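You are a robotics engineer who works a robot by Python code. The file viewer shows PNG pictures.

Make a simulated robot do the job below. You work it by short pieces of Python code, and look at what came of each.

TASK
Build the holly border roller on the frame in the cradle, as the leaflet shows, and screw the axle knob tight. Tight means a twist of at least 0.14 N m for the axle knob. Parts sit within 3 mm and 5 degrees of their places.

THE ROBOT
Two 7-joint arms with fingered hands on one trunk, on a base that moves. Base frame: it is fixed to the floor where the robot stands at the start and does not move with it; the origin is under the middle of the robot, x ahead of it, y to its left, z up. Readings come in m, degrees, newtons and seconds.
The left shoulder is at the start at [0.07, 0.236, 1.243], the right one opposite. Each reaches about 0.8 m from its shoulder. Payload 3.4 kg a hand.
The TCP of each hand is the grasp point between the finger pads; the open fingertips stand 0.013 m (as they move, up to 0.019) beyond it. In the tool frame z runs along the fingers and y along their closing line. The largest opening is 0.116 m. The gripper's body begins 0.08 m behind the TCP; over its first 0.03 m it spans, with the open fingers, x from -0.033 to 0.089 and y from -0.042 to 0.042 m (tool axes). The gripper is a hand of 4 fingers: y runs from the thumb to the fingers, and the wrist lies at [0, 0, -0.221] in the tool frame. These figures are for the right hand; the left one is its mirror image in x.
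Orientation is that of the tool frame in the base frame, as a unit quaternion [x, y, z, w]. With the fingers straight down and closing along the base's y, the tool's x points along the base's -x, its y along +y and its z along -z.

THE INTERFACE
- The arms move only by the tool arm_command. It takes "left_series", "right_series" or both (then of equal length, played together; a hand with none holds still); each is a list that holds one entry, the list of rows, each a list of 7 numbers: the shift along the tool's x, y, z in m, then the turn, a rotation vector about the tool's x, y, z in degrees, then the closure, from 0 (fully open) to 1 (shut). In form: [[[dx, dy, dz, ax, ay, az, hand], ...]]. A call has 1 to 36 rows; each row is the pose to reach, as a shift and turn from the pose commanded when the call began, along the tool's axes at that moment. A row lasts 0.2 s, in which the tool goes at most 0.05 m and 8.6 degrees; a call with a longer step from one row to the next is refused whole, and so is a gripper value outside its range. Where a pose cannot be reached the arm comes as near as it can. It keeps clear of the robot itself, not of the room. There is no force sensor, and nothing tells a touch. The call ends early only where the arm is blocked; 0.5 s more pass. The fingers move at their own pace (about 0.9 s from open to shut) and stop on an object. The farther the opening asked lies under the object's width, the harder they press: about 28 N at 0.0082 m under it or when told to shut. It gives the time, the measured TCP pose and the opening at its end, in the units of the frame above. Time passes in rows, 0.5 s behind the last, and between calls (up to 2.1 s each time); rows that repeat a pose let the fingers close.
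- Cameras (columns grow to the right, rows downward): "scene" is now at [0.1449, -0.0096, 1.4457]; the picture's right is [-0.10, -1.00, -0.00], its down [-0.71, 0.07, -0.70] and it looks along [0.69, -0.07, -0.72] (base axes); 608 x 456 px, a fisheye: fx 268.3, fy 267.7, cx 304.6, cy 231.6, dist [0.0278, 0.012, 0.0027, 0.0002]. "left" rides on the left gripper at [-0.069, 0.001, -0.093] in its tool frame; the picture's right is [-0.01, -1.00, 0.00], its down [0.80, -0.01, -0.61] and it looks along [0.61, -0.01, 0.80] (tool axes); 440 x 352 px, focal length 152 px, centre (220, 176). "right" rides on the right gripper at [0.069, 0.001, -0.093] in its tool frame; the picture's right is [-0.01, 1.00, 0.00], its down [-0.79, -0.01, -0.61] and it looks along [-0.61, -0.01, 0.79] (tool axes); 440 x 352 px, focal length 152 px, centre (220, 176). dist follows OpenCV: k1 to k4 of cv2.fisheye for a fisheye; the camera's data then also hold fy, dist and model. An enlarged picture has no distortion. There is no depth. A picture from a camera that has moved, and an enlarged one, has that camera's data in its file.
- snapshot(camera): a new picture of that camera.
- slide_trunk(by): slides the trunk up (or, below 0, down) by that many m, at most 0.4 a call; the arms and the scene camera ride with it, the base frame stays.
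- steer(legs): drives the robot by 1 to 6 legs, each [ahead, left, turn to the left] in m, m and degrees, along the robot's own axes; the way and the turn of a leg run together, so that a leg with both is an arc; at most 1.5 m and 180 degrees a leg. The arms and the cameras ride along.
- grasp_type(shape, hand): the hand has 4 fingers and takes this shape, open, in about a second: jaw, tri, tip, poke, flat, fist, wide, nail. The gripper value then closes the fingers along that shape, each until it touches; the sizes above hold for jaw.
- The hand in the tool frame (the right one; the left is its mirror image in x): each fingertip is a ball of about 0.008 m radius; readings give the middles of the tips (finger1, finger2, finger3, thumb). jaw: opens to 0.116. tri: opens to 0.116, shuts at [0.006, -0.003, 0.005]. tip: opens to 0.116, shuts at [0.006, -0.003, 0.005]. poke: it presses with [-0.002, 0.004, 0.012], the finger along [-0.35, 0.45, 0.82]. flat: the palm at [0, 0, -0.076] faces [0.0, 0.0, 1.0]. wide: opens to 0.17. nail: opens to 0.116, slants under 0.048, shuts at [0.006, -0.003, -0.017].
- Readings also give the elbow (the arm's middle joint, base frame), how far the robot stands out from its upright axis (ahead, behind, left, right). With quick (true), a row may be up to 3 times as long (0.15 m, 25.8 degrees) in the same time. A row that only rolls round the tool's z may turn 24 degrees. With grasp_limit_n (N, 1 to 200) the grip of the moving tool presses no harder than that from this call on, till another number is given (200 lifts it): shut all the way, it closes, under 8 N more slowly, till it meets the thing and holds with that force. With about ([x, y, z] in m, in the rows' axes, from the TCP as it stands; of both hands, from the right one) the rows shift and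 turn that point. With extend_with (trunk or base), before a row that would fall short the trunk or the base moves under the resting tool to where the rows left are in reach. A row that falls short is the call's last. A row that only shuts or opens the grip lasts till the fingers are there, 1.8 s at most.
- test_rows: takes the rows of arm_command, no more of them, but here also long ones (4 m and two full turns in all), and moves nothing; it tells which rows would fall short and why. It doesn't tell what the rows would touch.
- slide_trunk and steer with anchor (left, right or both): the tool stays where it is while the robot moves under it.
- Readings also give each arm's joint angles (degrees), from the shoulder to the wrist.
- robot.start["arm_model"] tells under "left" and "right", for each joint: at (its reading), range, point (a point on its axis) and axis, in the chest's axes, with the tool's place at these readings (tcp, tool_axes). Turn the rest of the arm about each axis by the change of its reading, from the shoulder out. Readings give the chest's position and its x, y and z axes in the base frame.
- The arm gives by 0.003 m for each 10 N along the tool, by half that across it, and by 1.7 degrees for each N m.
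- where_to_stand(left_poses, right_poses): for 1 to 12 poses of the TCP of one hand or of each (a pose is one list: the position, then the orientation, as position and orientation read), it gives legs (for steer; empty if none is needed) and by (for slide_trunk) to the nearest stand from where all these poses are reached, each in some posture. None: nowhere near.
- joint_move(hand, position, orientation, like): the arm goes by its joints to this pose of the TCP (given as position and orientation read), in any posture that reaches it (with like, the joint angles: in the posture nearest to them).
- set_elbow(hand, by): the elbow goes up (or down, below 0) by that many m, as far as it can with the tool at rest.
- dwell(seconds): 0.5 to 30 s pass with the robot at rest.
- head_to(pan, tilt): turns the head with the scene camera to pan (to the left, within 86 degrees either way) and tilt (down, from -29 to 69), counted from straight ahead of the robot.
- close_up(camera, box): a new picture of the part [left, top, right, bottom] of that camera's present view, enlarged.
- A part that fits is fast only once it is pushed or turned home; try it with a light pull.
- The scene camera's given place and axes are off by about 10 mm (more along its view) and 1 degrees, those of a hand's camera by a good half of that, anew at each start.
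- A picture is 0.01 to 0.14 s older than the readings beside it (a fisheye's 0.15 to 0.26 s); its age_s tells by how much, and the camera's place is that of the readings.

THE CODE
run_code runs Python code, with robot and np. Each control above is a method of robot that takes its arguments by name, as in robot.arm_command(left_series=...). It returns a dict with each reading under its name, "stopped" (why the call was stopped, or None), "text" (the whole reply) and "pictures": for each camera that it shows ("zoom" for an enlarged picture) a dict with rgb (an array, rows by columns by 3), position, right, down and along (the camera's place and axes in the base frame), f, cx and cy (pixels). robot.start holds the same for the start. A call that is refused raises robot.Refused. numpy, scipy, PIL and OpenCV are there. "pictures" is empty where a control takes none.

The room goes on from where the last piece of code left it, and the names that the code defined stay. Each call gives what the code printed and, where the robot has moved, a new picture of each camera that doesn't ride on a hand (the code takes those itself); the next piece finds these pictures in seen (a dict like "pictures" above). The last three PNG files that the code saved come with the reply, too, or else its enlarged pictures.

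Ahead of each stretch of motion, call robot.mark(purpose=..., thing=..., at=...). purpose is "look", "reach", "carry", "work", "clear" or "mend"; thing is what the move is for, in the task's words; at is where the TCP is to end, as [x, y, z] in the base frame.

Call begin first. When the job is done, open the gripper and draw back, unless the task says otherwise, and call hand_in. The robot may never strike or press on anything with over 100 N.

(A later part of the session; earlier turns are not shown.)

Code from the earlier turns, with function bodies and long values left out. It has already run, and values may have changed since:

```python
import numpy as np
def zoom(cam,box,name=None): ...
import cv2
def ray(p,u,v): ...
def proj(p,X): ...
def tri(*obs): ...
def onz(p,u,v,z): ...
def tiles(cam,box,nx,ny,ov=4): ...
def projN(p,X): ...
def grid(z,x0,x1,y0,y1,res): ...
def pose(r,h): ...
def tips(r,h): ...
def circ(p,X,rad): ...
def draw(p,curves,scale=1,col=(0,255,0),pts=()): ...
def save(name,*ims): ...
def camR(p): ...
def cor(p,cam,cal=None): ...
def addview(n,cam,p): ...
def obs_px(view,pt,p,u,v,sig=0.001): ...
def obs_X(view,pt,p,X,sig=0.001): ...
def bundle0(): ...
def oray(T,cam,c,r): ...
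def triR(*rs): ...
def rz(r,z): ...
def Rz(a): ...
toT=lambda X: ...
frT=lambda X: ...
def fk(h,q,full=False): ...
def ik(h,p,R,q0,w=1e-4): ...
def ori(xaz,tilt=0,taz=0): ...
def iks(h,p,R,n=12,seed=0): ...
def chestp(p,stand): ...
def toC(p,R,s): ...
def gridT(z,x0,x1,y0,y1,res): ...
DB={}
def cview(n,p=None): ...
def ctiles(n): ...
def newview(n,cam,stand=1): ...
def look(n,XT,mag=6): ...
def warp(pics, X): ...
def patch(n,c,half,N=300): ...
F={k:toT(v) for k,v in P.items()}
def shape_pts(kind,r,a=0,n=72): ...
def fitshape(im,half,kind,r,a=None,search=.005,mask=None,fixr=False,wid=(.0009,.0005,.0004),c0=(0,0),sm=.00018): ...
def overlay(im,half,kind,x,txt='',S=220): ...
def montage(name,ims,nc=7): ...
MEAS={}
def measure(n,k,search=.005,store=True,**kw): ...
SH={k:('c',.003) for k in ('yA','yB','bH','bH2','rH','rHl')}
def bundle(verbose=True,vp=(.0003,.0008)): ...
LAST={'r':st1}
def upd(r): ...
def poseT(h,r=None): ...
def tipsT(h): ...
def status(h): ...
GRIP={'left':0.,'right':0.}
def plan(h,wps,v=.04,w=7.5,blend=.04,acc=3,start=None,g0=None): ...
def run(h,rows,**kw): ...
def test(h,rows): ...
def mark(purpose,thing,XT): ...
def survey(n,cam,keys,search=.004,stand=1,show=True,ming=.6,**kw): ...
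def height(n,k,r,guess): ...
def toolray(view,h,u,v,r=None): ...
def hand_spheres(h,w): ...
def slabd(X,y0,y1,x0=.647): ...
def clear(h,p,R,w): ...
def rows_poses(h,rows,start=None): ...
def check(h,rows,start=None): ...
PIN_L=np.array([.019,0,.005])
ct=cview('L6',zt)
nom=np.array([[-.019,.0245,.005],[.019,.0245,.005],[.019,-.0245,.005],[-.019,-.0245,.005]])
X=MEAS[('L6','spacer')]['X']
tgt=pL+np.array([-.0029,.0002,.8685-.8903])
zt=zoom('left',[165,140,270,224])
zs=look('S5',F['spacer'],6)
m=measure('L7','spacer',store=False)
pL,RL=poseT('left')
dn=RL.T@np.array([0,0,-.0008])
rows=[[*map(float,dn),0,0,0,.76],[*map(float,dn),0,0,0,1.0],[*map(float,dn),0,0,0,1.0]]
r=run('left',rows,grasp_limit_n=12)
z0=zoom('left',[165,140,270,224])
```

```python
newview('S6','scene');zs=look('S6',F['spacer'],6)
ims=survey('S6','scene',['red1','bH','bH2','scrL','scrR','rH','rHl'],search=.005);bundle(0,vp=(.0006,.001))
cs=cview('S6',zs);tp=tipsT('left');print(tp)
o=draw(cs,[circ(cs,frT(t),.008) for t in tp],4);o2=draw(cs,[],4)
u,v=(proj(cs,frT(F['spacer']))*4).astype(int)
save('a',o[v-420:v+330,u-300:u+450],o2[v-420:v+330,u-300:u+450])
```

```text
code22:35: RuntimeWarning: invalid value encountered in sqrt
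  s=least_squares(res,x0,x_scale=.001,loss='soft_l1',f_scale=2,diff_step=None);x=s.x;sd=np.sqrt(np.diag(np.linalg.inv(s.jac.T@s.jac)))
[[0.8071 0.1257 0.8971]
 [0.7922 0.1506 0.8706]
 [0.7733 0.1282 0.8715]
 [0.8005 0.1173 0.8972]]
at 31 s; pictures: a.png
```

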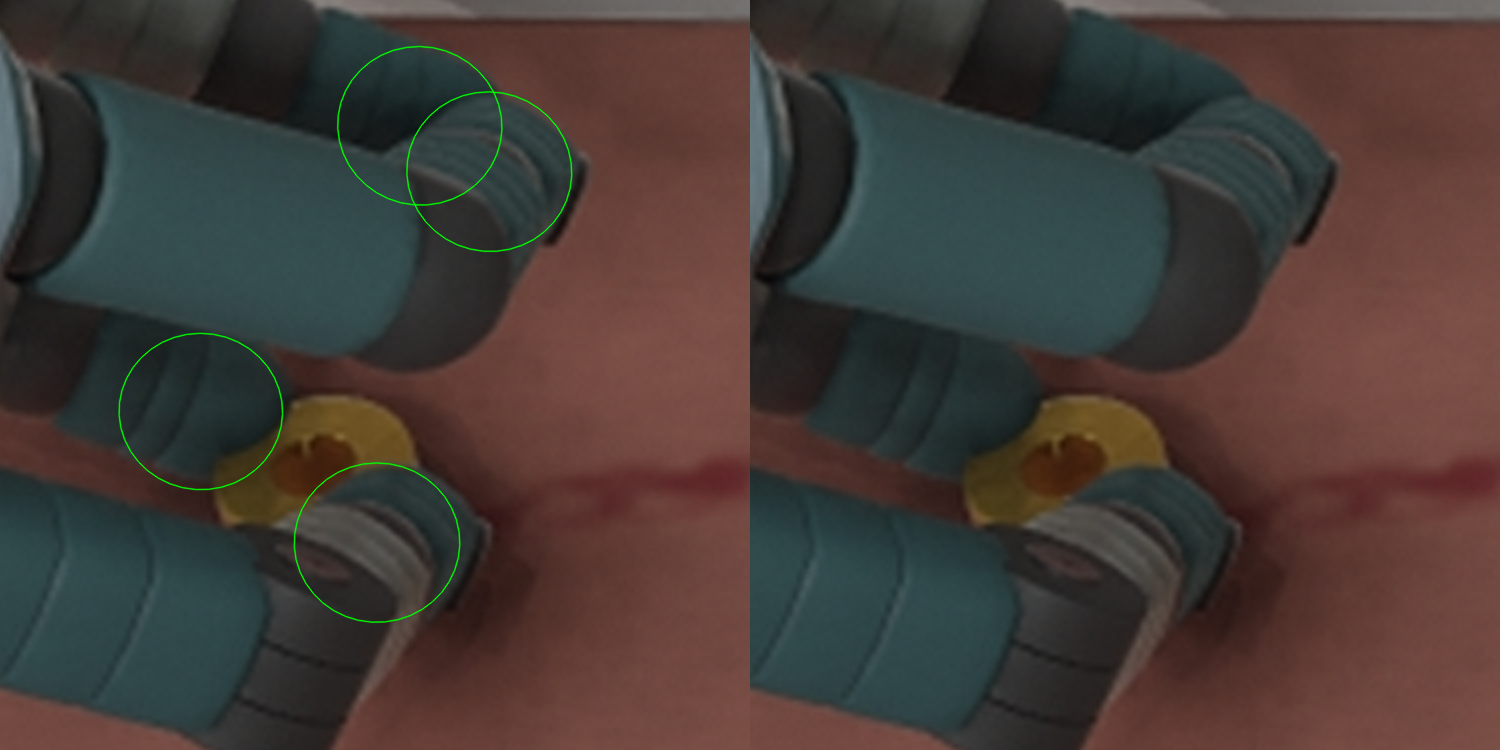

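```python
def inhand(name,h,kind,r,guess_tool,search=.003,mask=None,mag=6,R_=None,**kw):
    "fit a horizontal rim near a tool-frame point in a new picture; returns its centre in the bench frame"
    if name not in DB: newview(name,h)
    p,R=poseT(h);F['_h']=p+R@np.array(guess_tool);SH['_h']=(kind,r);look(name,F['_h'],mag)
    m=measure(name,'_h',search=search,store=False,mask=mask,**kw);m['tool']=R.T@(m['X']-p);return m
m0=inhand('L8','left','c',.0041,PIN_L+[0,0,0]);print(m0['d'],m0['r'],m0['tool'])
pL,RL=poseT('left')
mark('carry','spacer',[.55,.06,1.03])
r=run('left',plan('left',[(pL+[0,0,.010],RL,1.0)],v=.004,acc=1));print(np.array(r['left_fingertips']))
m1=inhand('L9','left','c',.0041,PIN_L);print(m1['d'],m1['r'],m1['tool'])
z0=zoom('left',[165,140,270,224]);save('a',draw(z0,[],1.7),m0['im'],m1['im'])
```

```text
[-0.0263  0.1267  0.9916] 0.0040334927253235855 [0.0187 0.0003 0.0053]
left t 31.8 T [0.7923 0.1337 0.8938] xaz 140.0 z [ 0.5417 -0.4566 -0.7058] w 0.0047 q [71.4, 42.7, -86.3, 70.9, -79.0, 34.8, -119.7] chest z 1.192
[[-0.0189  0.0056  0.0037]
 [ 0.0192  0.0151  0.003 ]
 [ 0.0186 -0.0142  0.0023]
 [-0.0192 -0.0051  0.0039]]
[-0.0264  0.1269  0.9916] 0.0041171577402729885 [ 0.0184 -0.0003  0.0056]
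at 32 s; pictures: scene, a.png
```

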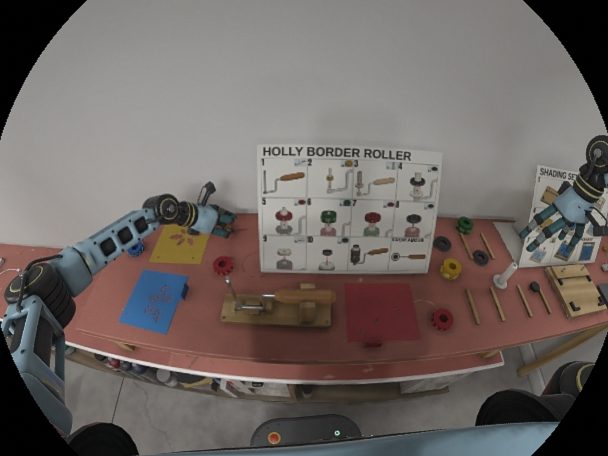

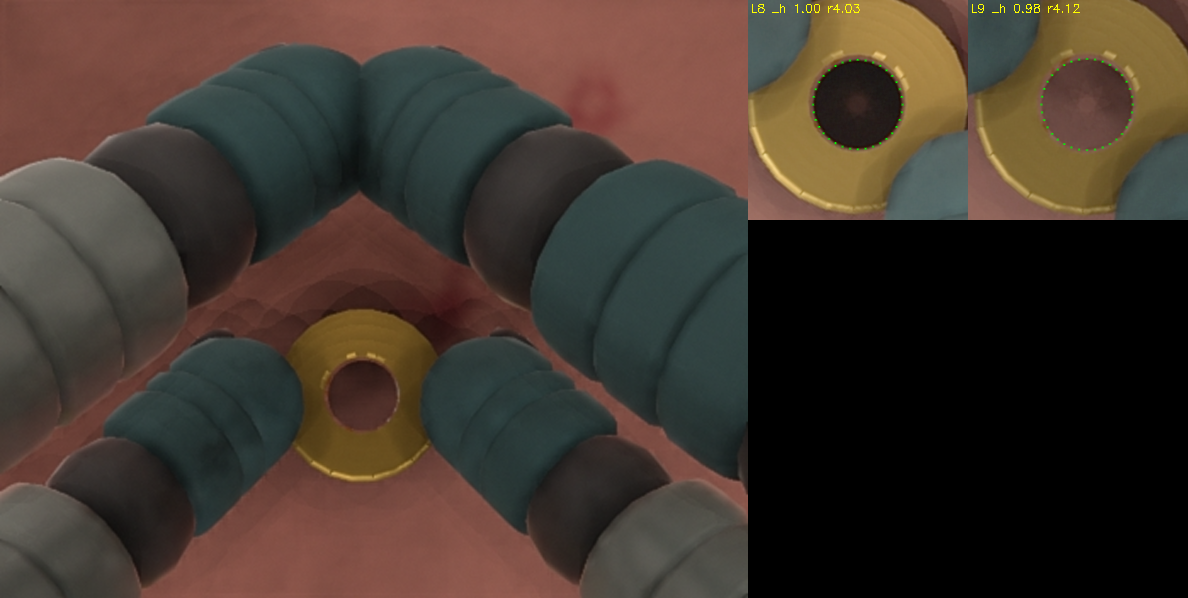

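```python
AX=F['axtop'].copy();print(AX)
Rax=ori(105,45,105);SP=np.array([.0195,0,.0058])
hov=AX+[0,0,.025]-Rax@SP
pL,RL=poseT('left')
rows=plan('left',[(pL+[-.01,0,.05],RL,1.),([.66,.10,1.04],ori(120,45,120),1.),(hov+[.01,0,.012],Rax,1.),(hov,Rax,1.)],v=[.025,.035,.03,.012],w=6);check('left',rows);test('left',rows)
mark('carry','spacer',hov)
r=run('left',rows);print(np.array(r['left_fingertips']))
p=newview('L10','left');z0=zoom('left',[178,165,258,229]);DB['L10']['tiles'].append(z0);save('a',draw(p,[],1.7),draw(z0,[],1.7))
```

```text
[0.5438 0.0618 0.9937]
clearance {'wall': 0.041, 'leaf': 0.0642, 'leaf2': 0.7614, 'table': 0.0323}
15 rows: every row is in reach
left fingertips at the last pose, as now bent (base frame): [[0.513, 0.217, 1.048], [0.505, 0.245, 1.021], [0.481, 0.229, 1.021], [0.504, 0.211, 1.048]]
left t 35.2 T [0.5457 0.0526 1.037 ] xaz 104.6 z [ 0.187  -0.6807 -0.7082] w 0.0047 q [82.0, 73.7, -80.9, 126.0, -66.4, 53.8, -126.6] chest z 1.1923
[[-0.0189  0.0056  0.0037]
 [ 0.0192  0.0151  0.003 ]
 [ 0.0186 -0.0142  0.0023]
 [-0.0192 -0.0051  0.0039]]
at 35 s; pictures: scene, a.png
```

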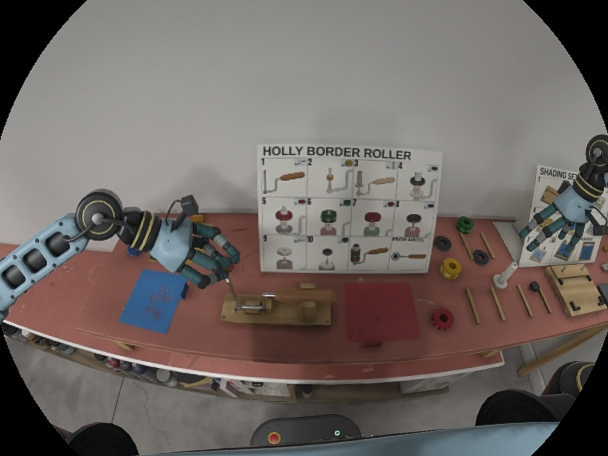

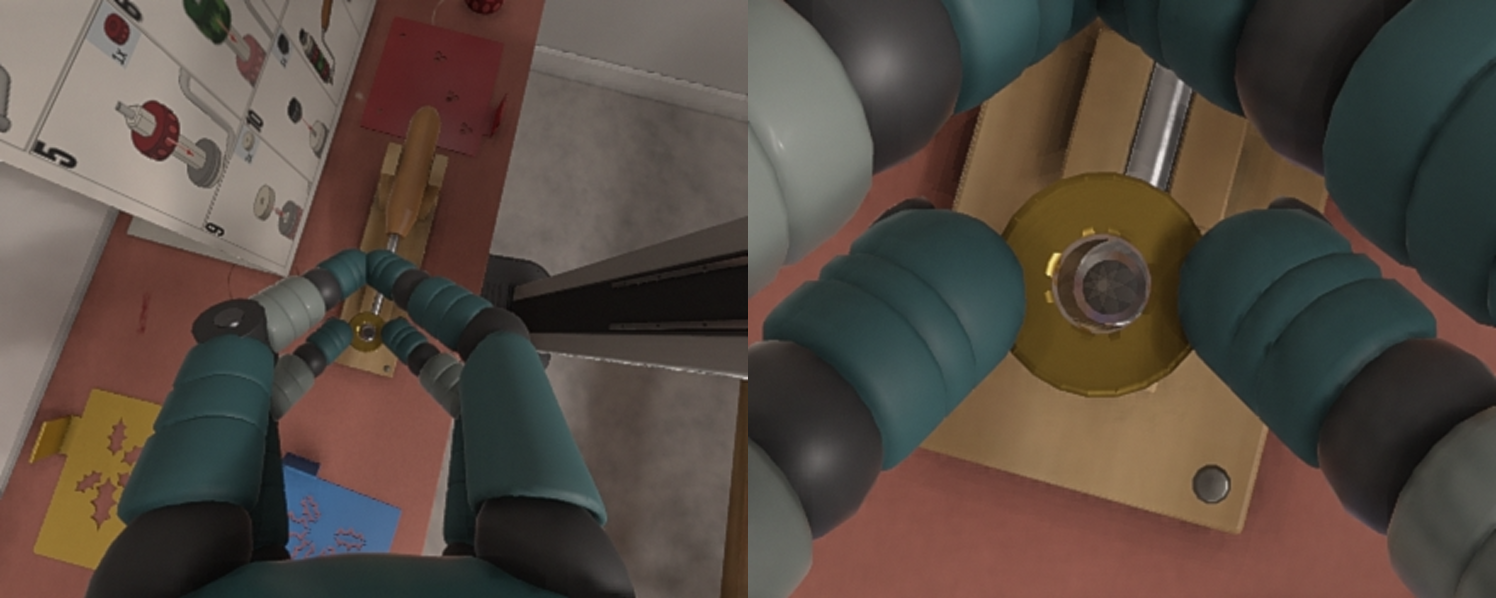

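```python
ims=survey('L10','left',['axtop','scrL','rH','rHl','yA','yB'],search=.003)
bundle(2,vp=(.0006,.001))
ma=measure('L10','axtop',search=.001,store=False);mo=inhand('L10','left','c',.0099,SP,mask=lambda az:np.abs(np.sin(np.radians(az-105)))<.75);mh=inhand('L10','left','c',.0041,SP,search=.0015)
print('axle',ma['X'],ma['r'],'outer',mo['X'],mo['r'],'hole',mh['X'],mh['r'],'cam',toT(cview('L10')['position']))
montage('a',ims+[ma['im'],mo['im'],mh['im']],5)
```

```text
dropped L10 yA
dropped L10 yB
scene [ -8.59   4.97 -13.47] [-0.95 -0.76 -0.5 ] sd [1.03 1.13 1.09] [0.09 0.09 0.07]
left [ 1.89 -7.11  2.99] [-0.54  0.48  0.43] sd [0.43 0.7  0.87] [0.08 0.07 0.07]
right [-0.21 -1.02 -4.45] [ 0.03 -0.22 -0.36] sd [0.94 0.97 1.16] [0.09 0.08 0.07]
   L0 [-0.77 -0.1  -0.24] [ 0.01 -0.    0.01]
   L1 [ 0.01 -0.6  -0.31] [ 0.03  0.08 -0.1 ]
   L10 [ 0.52 -0.06  0.23] [-0.03  0.01  0.02]
   L2 [0.27 0.3  0.41] [-0.02 -0.04  0.03]
   L3 [-0.04  0.25 -0.04] [-0.01 -0.02  0.02]
   L6 [ 0. -0.  0.] [-0. -0. -0.]
   R0 [-0.43 -0.12 -0.02] [ 0.02 -0.02 -0.04]
   R1 [-0.3  -0.23  0.01] [ 0.01 -0.03 -0.02]
   R2 [-0.06  1.36 -0.21] [-0.01  0.06  0.02]
   R3 [ 0.97 -0.67  0.17] [-0.02 -0.01  0.04]
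   S0 [-0.21  0.06  0.  ] [-0.03 -0.02  0.  ]
   S1 [-0.44 -0.91  0.85] [ 0.1  -0.35 -0.44]
   S3 [ 0.15  0.22 -0.18] [-0.02  0.05  0.03]
   S4 [ 0.19  0.27 -0.28] [-0.02  0.05  0.04]
   S6 [ 0.23  0.22 -0.27] [-0.02  0.04  0.04]
stand [ 0.0001  0.0001 -0.0012] zt 0.86089 0.00095 cost 54.5 n 131 worst [(('R3', 'coretop'), np.float64(0.8)), (('L1', 'spacer_old'), np.float64(0.7)), (('L3', 'spacer_old'), np.float64(0.7)), (('S0', 'spacer_old'), np.float64(0.7)), (('R2', 'coretop'), np.float64(0.7))]
axle [0.5445 0.0618 0.9934] 0.0029295556525518497 outer [0.545  0.0614 1.0191] 0.010043814236846683 hole [0.5447 0.0614 1.0191] 0.0042076599899827346 cam [0.5426 0.0602 1.1482]
at 35 s; pictures: a.png
```

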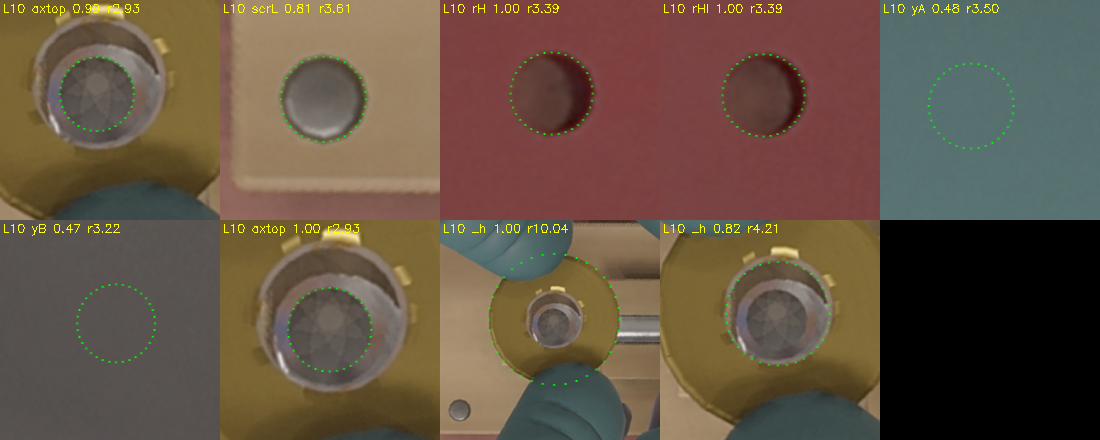

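```python
for n in ('S1','L1','R2'): DB[n]['vs']=4
import inspect
F['collar']=np.array([.5445,.0618,.8825]);SH['collar']=('c',.0078)
ims=[]
for n in ('L0','L1','L2','S0','S1','S3','S4','R0'):
    im=patch(n,F['collar'],.02,260);ims.append(overlay(im,.02,'c',[0,0,.008,0],n,S=300))
montage('b',ims,4)
pL,RL=poseT('left');d=ma['X']-(mo['X']+mh['X'])/2;d[2]=0;print(d)
mark('carry','spacer',pL+d+[0,0,-.024])
r=run('left',plan('left',[(pL+d+[0,0,-.008],RL,1.),(pL+d+[0,0,-.024],RL,1.)],v=[.006,.004],acc=2));print(np.array(r['left_fingertips']))
p=newview('L11','left');z0=zoom('left',[178,165,258,229]);DB['L11']['tiles'].append(z0)
newview('S7','scene');zs=look('S7',AX-[0,0,.03]);save('a',draw(z0,[],1.7),zs['rgb'])
```

```text
[-0.0003  0.0004  0.    ]
left t 37.0 T [0.5463 0.0507 1.0161] xaz 104.4 z [ 0.1877 -0.6797 -0.7091] w 0.0047 q [79.4, 73.4, -82.2, 125.9, -68.6, 51.4, -127.9] chest z 1.191
[[-0.0189  0.0056  0.0037]
 [ 0.0192  0.0151  0.003 ]
 [ 0.0186 -0.0142  0.0023]
 [-0.0192 -0.0051  0.0039]]
at 37 s; pictures: scene, b.png, a.png
```

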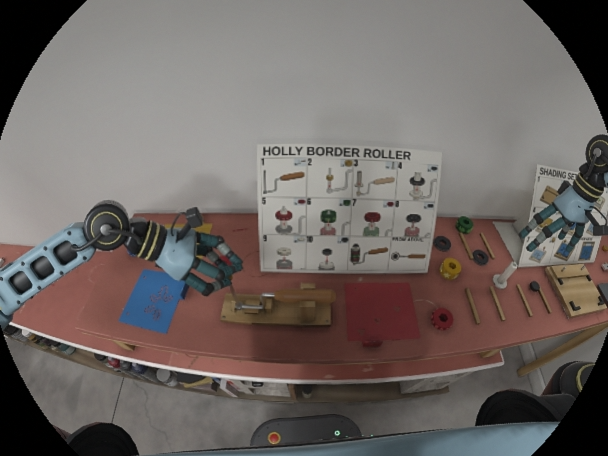

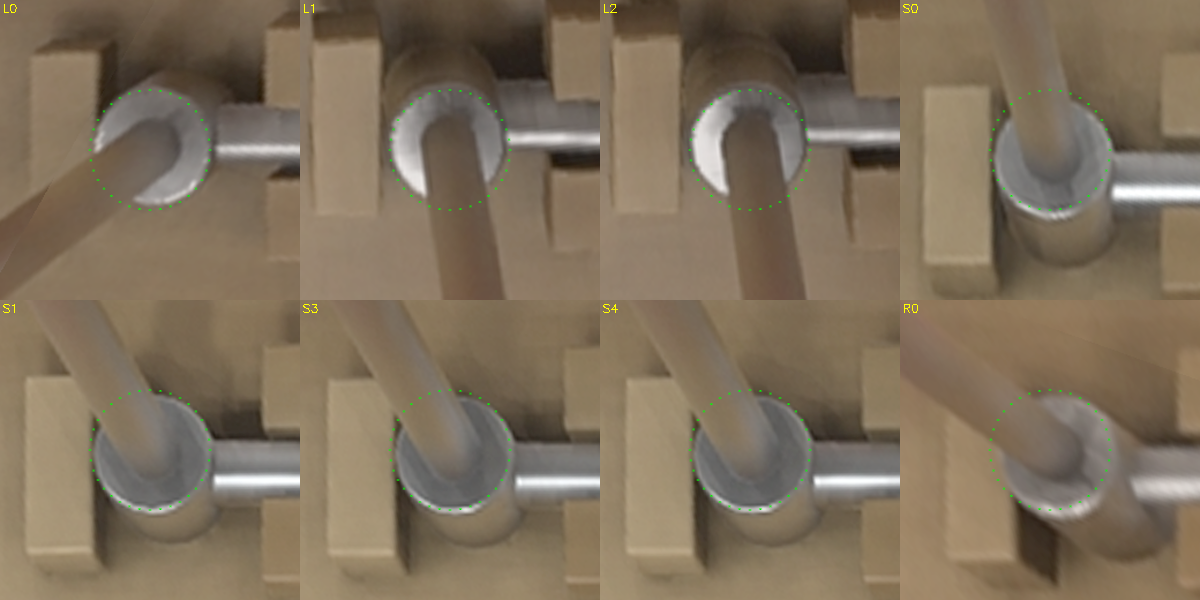

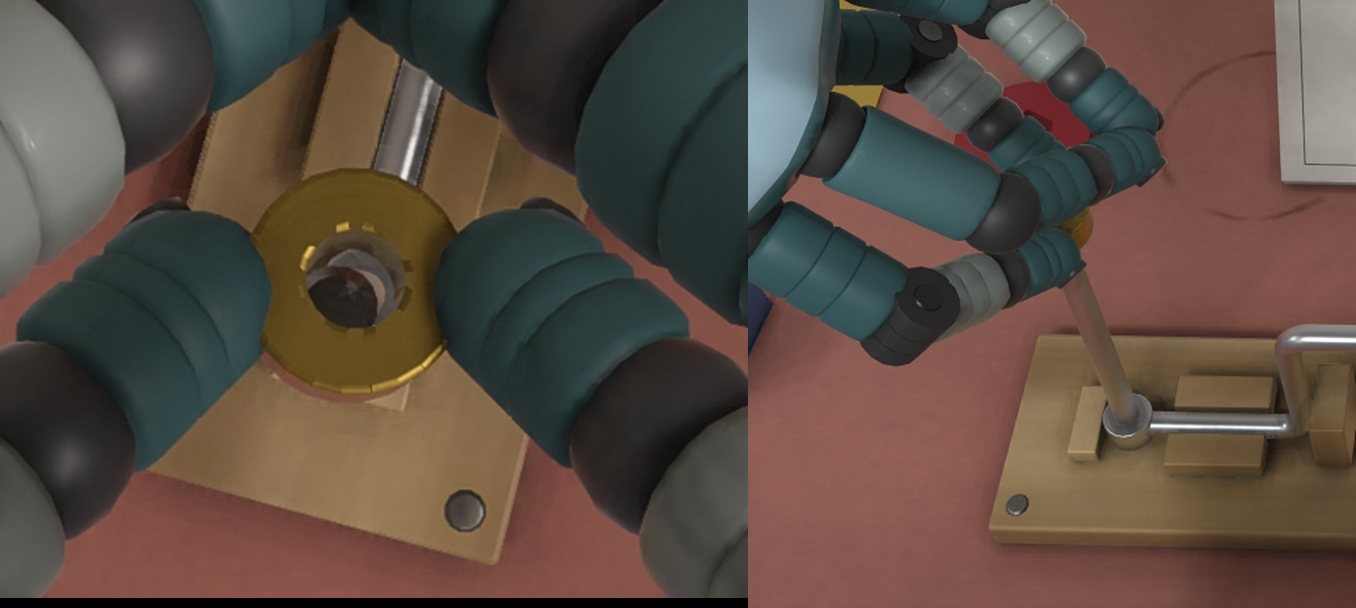

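```python
print(LAST['r']['text'])
ims=survey('L11','left',['scrL','rH','rHl'],search=.003)
mo=inhand('L11','left','c',.0099,SP,mask=lambda az:np.abs(np.sin(np.radians(az-105)))<.75)
ma=measure('L11','axtop',search=.003,store=False)
print('axle',ma['X'],ma['r'],'outer',mo['X'],mo['r'],'cam',toT(cview('L11')['position']))
for k in ('scrL','rH','rHl'): print(k,MEAS[('L11',k)]['X']-F[k])
montage('a',ims+[ma['im'],mo['im']],5)
save('b',cv2.resize(patch('L11',mo['X'],.014,500),(700,700)))
```

```text
t: 37.0
left_position: [0.4993, 0.2275, 1.0161]
left_orientation: [0.435, 0.816, -0.175, 0.339]
left_grip_width: 0.0047
left_shape: tip
left_fingertips: [[-0.0189, 0.0056, 0.0037], [0.0192, 0.0151, 0.003], [0.0186, -0.0142, 0.0023], [-0.0192, -0.0051, 0.0039]]
left_joint angles: [79.4, 73.4, -82.2, 125.9, -68.6, 51.4, -127.9]
left_elbow: [0.1276, 0.4656, 1.1778]
right_position: [0.7417, -0.3861, 1.0696]
right_orientation: [-0.149, 0.989, 0.0, -0.001]
right_grip_width: 0.1161
right_shape: jaw
right_fingertips: [[0.0192, 0.0655, 0.0051], [-0.0182, 0.066, 0.0051], [-0.0197, -0.066, 0.0047], [0.0183, -0.0663, 0.0048]]
right_joint angles: [61.6, 94.6, -46.1, 92.2, -87.2, 105.5, 96.6]
right_elbow: [0.4631, -0.4768, 1.2121]
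left joints allow a turn about the tool's z of: [40.0, -300.0]
trunk travel left (down, up): [-0.698, 0.242]
robot x, y, heading: [0.176, -0.0509, 25.0]
stands out: [0.46, 0.263, 0.555, 0.625]
chest position: [0.1777, -0.047, 1.191]
chest axes: [[0.9063, 0.4227, -0.0009], [-0.4227, 0.9063, 0.0012], [0.0014, -0.0007, 1.0]]
head pan, tilt: [-5.5, 45.7]
axle [0.5433 0.0607 0.9934] 0.002700010180320576 outer [0.5431 0.0584 0.9982] 0.009846274532965214 cam [0.5405 0.0574 1.1282]
scrL [-0.0014 -0.      0.    ]
rH [-0.0009  0.0003  0.    ]
rHl [-0.0011  0.0002  0.    ]
at 37 s; pictures: a.png, b.png
```

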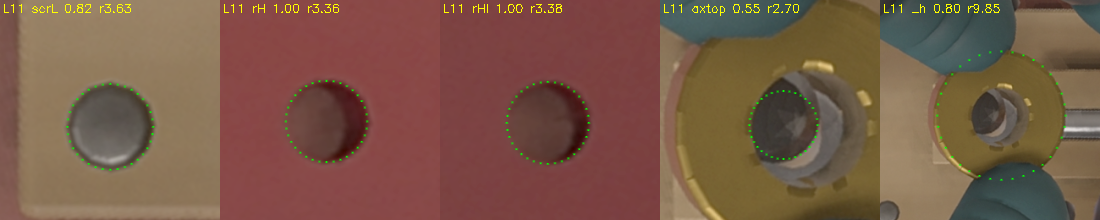

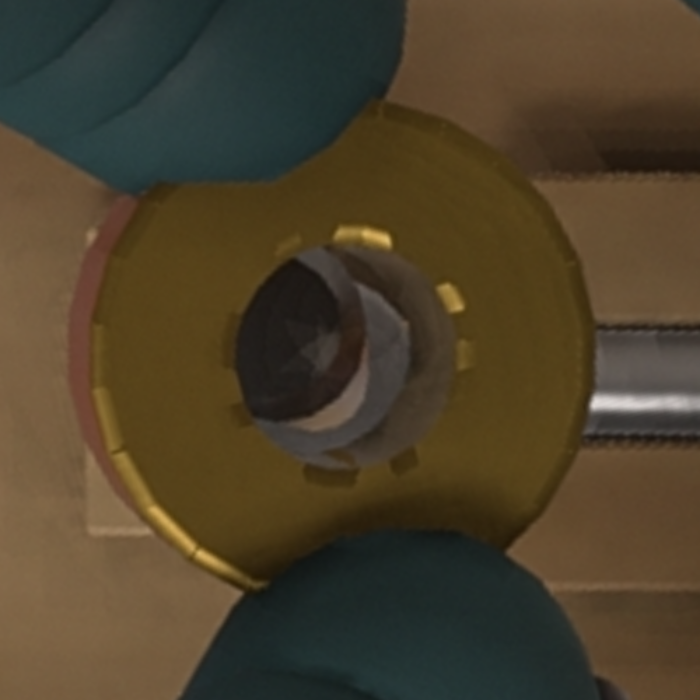

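```python
MEAS.pop(('L11','axtop'),None)
pL,RL=poseT('left')
def rel(h,dT,g=None,dR=None,n=3):
    "small move by dT (bench axes) from the commanded pose"
    p,R=poseT(h);g=GRIP[h] if g is None else g;d=R.T@np.array(dT,float);w=np.zeros(3) if dR is None else R.T@np.array(dR,float)
    return [[*map(float,d*s_),*map(float,w*s_),g] for s_ in (np.sin(np.pi/2*np.arange(1,n+1)/n)**2)]
mark('mend','spacer',pL+[0,.002,.004])
rows=rel('left',[0,0,.005],n=1)+rel('left',[0,.0015,.007],n=1)+rel('left',[0,.0022,.007],n=1)
r=run('left',rows);print(np.array(r['left_fingertips']),r['chest position'],r['right_position'])
def spcheck(n):
    global mo,ma,mb
    ims=survey(n,'left',['scrL','rH','rHl'],search=.003)
    mo=inhand(n,'left','c',.0100,SP+[-.001,0,-.001],mask=lambda az:np.abs(np.sin(np.radians(az-105)))<.75)
    ma=measure(n,'axtop',search=.003,store=False)
    print('axle',ma['X'],ma['r'],ma['good'],'outer',mo['X'],mo['r'],mo['good'],'cam',toT(cview(n)['position']))
    for k in ('scrL','rH','rHl'):
        if (n,k) in MEAS: print(k,MEAS[(n,k)]['X']-F[k])
    save('b',cv2.resize(patch(n,mo['X'],.014,500),(700,700)),ma['im'],mo['im'])
spcheck('L12')
```

```text
left t 38.0 T [0.5466 0.0523 1.0188] xaz 104.6 z [ 0.187  -0.6807 -0.7082] w 0.0047 q [79.7, 73.7, -81.7, 125.9, -67.9, 52.0, -128.0] chest z 1.1917
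[[-0.0189  0.0056  0.0037]
 [ 0.0192  0.0151  0.003 ]
 [ 0.0186 -0.0142  0.0023]
 [-0.0192 -0.0051  0.0039]] [0.1767, -0.047, 1.1917] [0.7413, -0.385, 1.0694]
axle [0.5458 0.0631 0.9934] 0.0029374454674271373 0.9791666666666666 outer [0.5451 0.063  1.0023] 0.010156283733665717 1.0 cam [0.5427 0.0619 1.1321]
scrL [0.0005 0.0011 0.    ]
rH [ 0.0006 -0.0002  0.    ]
rHl [0.0006 0.0004 0.    ]
at 38 s; pictures: scene, b.png
```

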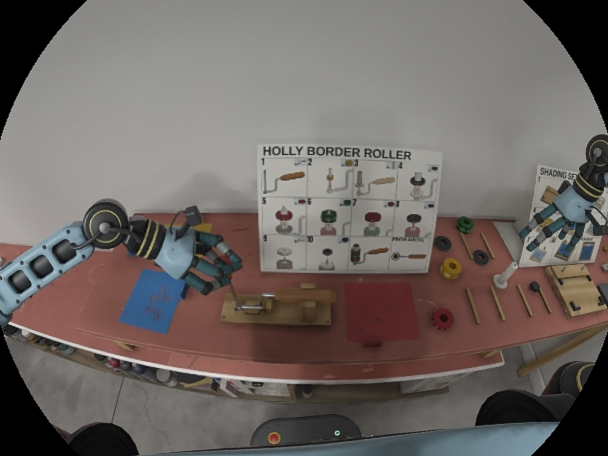

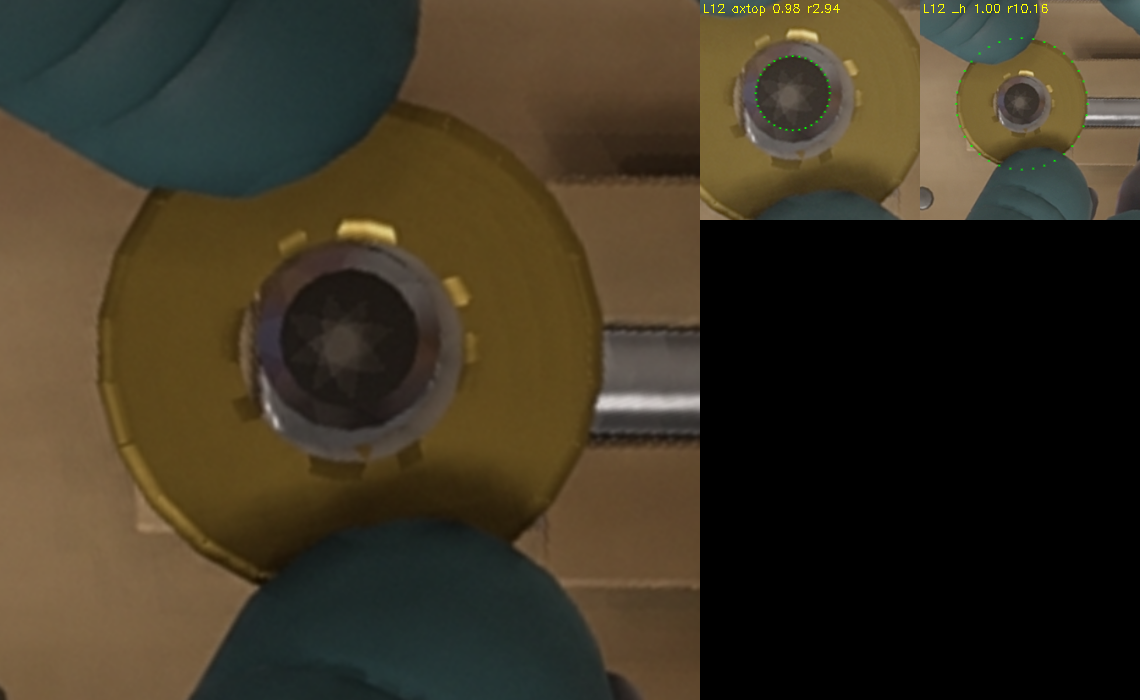

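```python
pL,RL=poseT('left')
mark('carry','spacer',pL+[0,0,-.004])
rows=rel('left',[.0006,.0001,0],n=1)+rel('left',[.0006,.0001,-.0013],n=1)+rel('left',[.0006,.0001,-.0027],n=1)+rel('left',[.0006,.0001,-.004],n=1)
r=run('left',rows);print(np.array(r['left_fingertips']),r['chest position'],r['right_position'])
spcheck('L13')
```

```text
left t 39.0 T [0.5468 0.0537 1.0161] xaz 104.6 z [ 0.1845 -0.6809 -0.7088] w 0.0047 q [79.1, 73.6, -82.0, 125.7, -68.3, 51.6, -128.3] chest z 1.1918
[[-0.0189  0.0056  0.0037]
 [ 0.0192  0.0151  0.003 ]
 [ 0.0186 -0.0142  0.0023]
 [-0.0192 -0.0051  0.0039]] [0.1769, -0.0469, 1.1918] [0.7415, -0.3849, 1.0693]
axle [0.5431 0.062  0.9934] 0.003377164789881467 0.65625 outer [0.5431 0.0621 0.9996] 0.009977628908748329 0.98 cam [0.541  0.0608 1.1272]
scrL [-0.0022  0.0005  0.    ]
rH [-0.0015  0.0012  0.    ]
rHl [-0.0017  0.0011  0.    ]
at 39 s; pictures: scene, b.png
```

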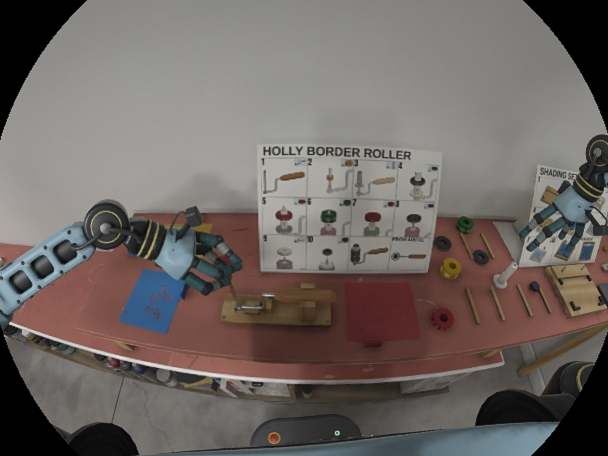

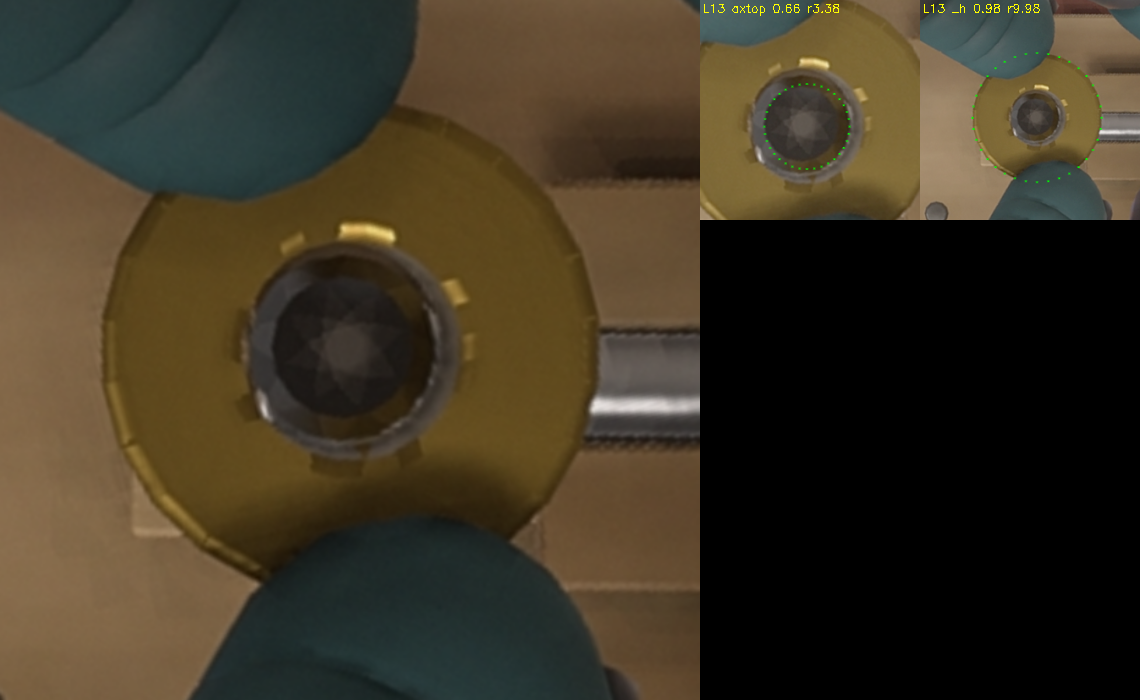

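```python
pL,RL=poseT('left')
mark('carry','spacer',pL+[0,0,-.015])
r=run('left',rel('left',[0,.0002,-.015],n=6));print(np.array(r['left_fingertips']),r['chest position'],r['right_position'])
spcheck('L14')
```

```text
left t 40.6 T [0.5475 0.0529 1.0014] xaz 104.6 z [ 0.1845 -0.6809 -0.7088] w 0.0047 q [77.5, 73.2, -82.9, 125.4, -69.6, 50.0, -129.1] chest z 1.1914
[[-0.0189  0.0056  0.0037]
 [ 0.0192  0.0151  0.003 ]
 [ 0.0186 -0.0142  0.0023]
 [-0.0192 -0.0051  0.0039]] [0.1776, -0.0471, 1.1914] [0.7423, -0.3842, 1.0697]
axle [0.5456 0.0626 0.9934] 0.0034071165820942864 0.65625 outer [0.5455 0.0625 0.9849] 0.009998289085310813 0.98 cam [0.5432 0.0614 1.1125]
scrL [-0.0005  0.0012  0.    ]
rHl [-0.0007  0.0022  0.    ]
at 41 s; pictures: scene, b.png
```

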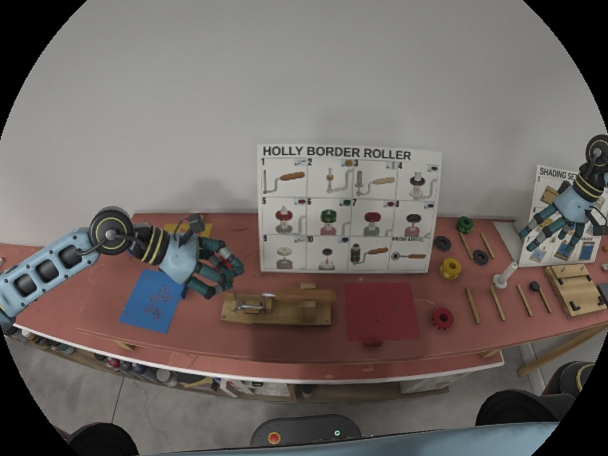

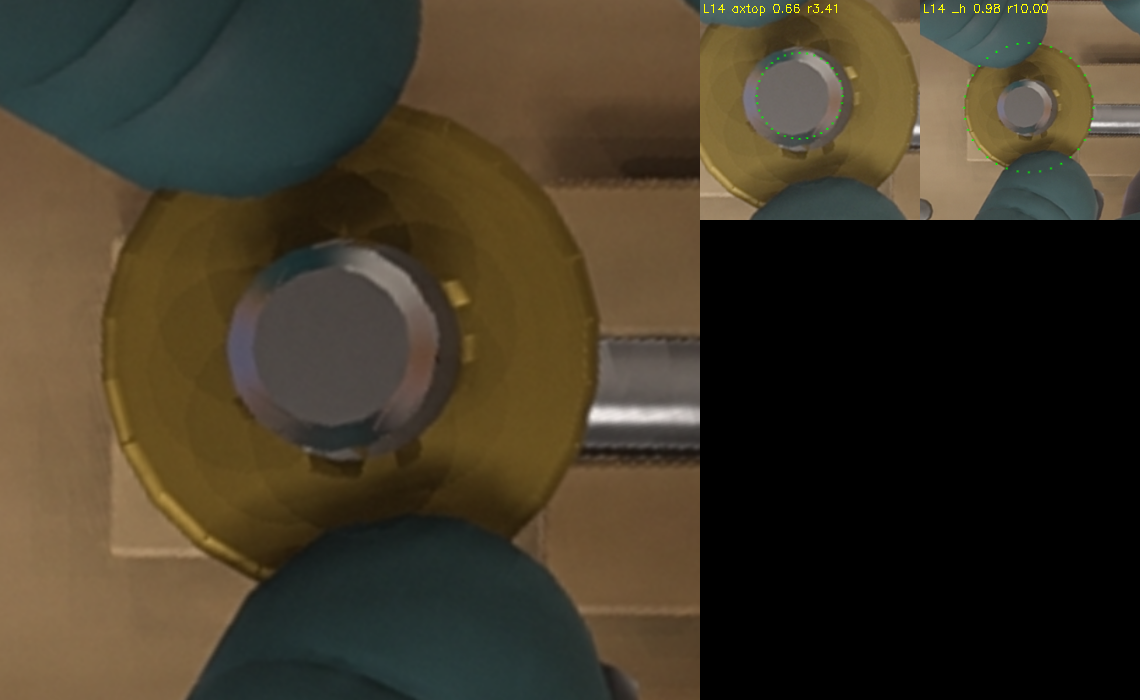

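```python
pL,RL=poseT('left')
mark('carry','spacer',pL+[0,0,-.091])
r=run('left',plan('left',[(pL+[0,.0008,-.091],RL,1.)],v=.009,acc=3));print(np.array(r['left_fingertips']),r['chest position'],r['right_position'])
p=newview('L15','left');z0=zoom('left',[160,150,280,246]);DB['L15']['tiles'].append(z0)
newview('S8','scene');zs=look('S8',AX-[0,0,.08]);save('a',draw(z0,[],1.7),zs['rgb'])
```

```text
left t 43.7 T [0.545  0.0541 0.9094] xaz 104.6 z [ 0.1845 -0.6809 -0.7088] w 0.0047 q [69.3, 70.4, -91.0, 120.5, -74.9, 39.3, -137.1] chest z 1.1912
[[-0.0189  0.0056  0.0037]
 [ 0.0192  0.0151  0.003 ]
 [ 0.0186 -0.0142  0.0023]
 [-0.0192 -0.0051  0.0039]] [0.1772, -0.0475, 1.1912] [0.7418, -0.3847, 1.0699]
at 44 s; pictures: scene, a.png
```

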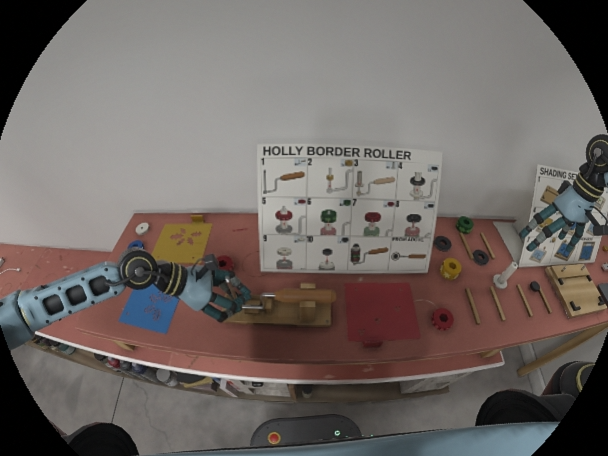

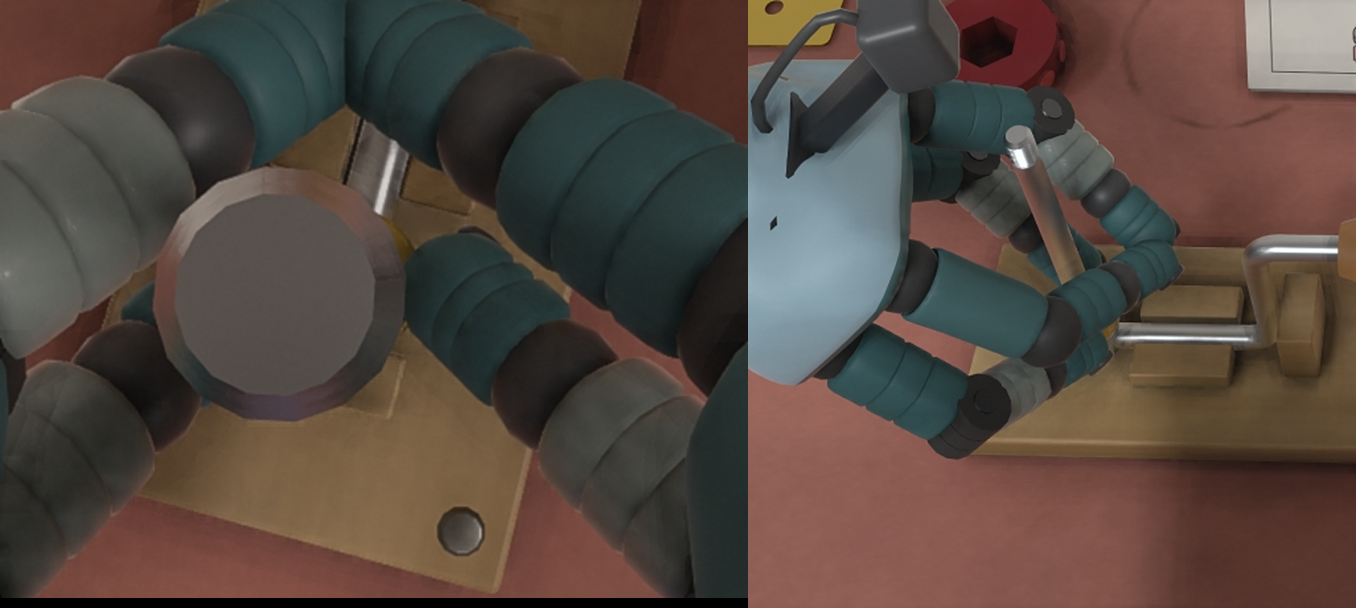

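```python
pL,RL=poseT('left');u=Rz(105)@[1,0,0]
Rp=ori(120,45,120);park=np.array([.665,.235,.98])-Rp@PIN_L
mark('clear','spacer',park)
rows=[[0,0,0,0,0,0,.62]]+plan('left',[(pL+u*.02+[0,0,.008],RL,.6),(pL+u*.075+[0,0,.035],RL,.55),(park,Rp,.42)],v=[.012,.022,.035],g0=.62)
check('left',rows)
r=run('left',rows)
newview('S9','scene');zs=look('S9',AX-[0,0,.06]);p=newview('L16','left');zl=look('L16',[.5445,.062,.89],5)
save('a',zs['rgb'],draw(p,[],1.7));save('b',draw(zl,[],1.5))
```

```text
clearance {'wall': 0.1385, 'leaf': 0.0799, 'leaf2': 0.7483, 'table': 0.0441}
left t 47.8 T [0.6704 0.2299 0.9977] xaz 120.2 z [ 0.354  -0.6131 -0.7063] w 0.0661 q [76.6, 70.3, -79.9, 88.2, -56.8, 59.6, -149.4] chest z 1.1939
at 48 s; pictures: scene, a.png, b.png
```

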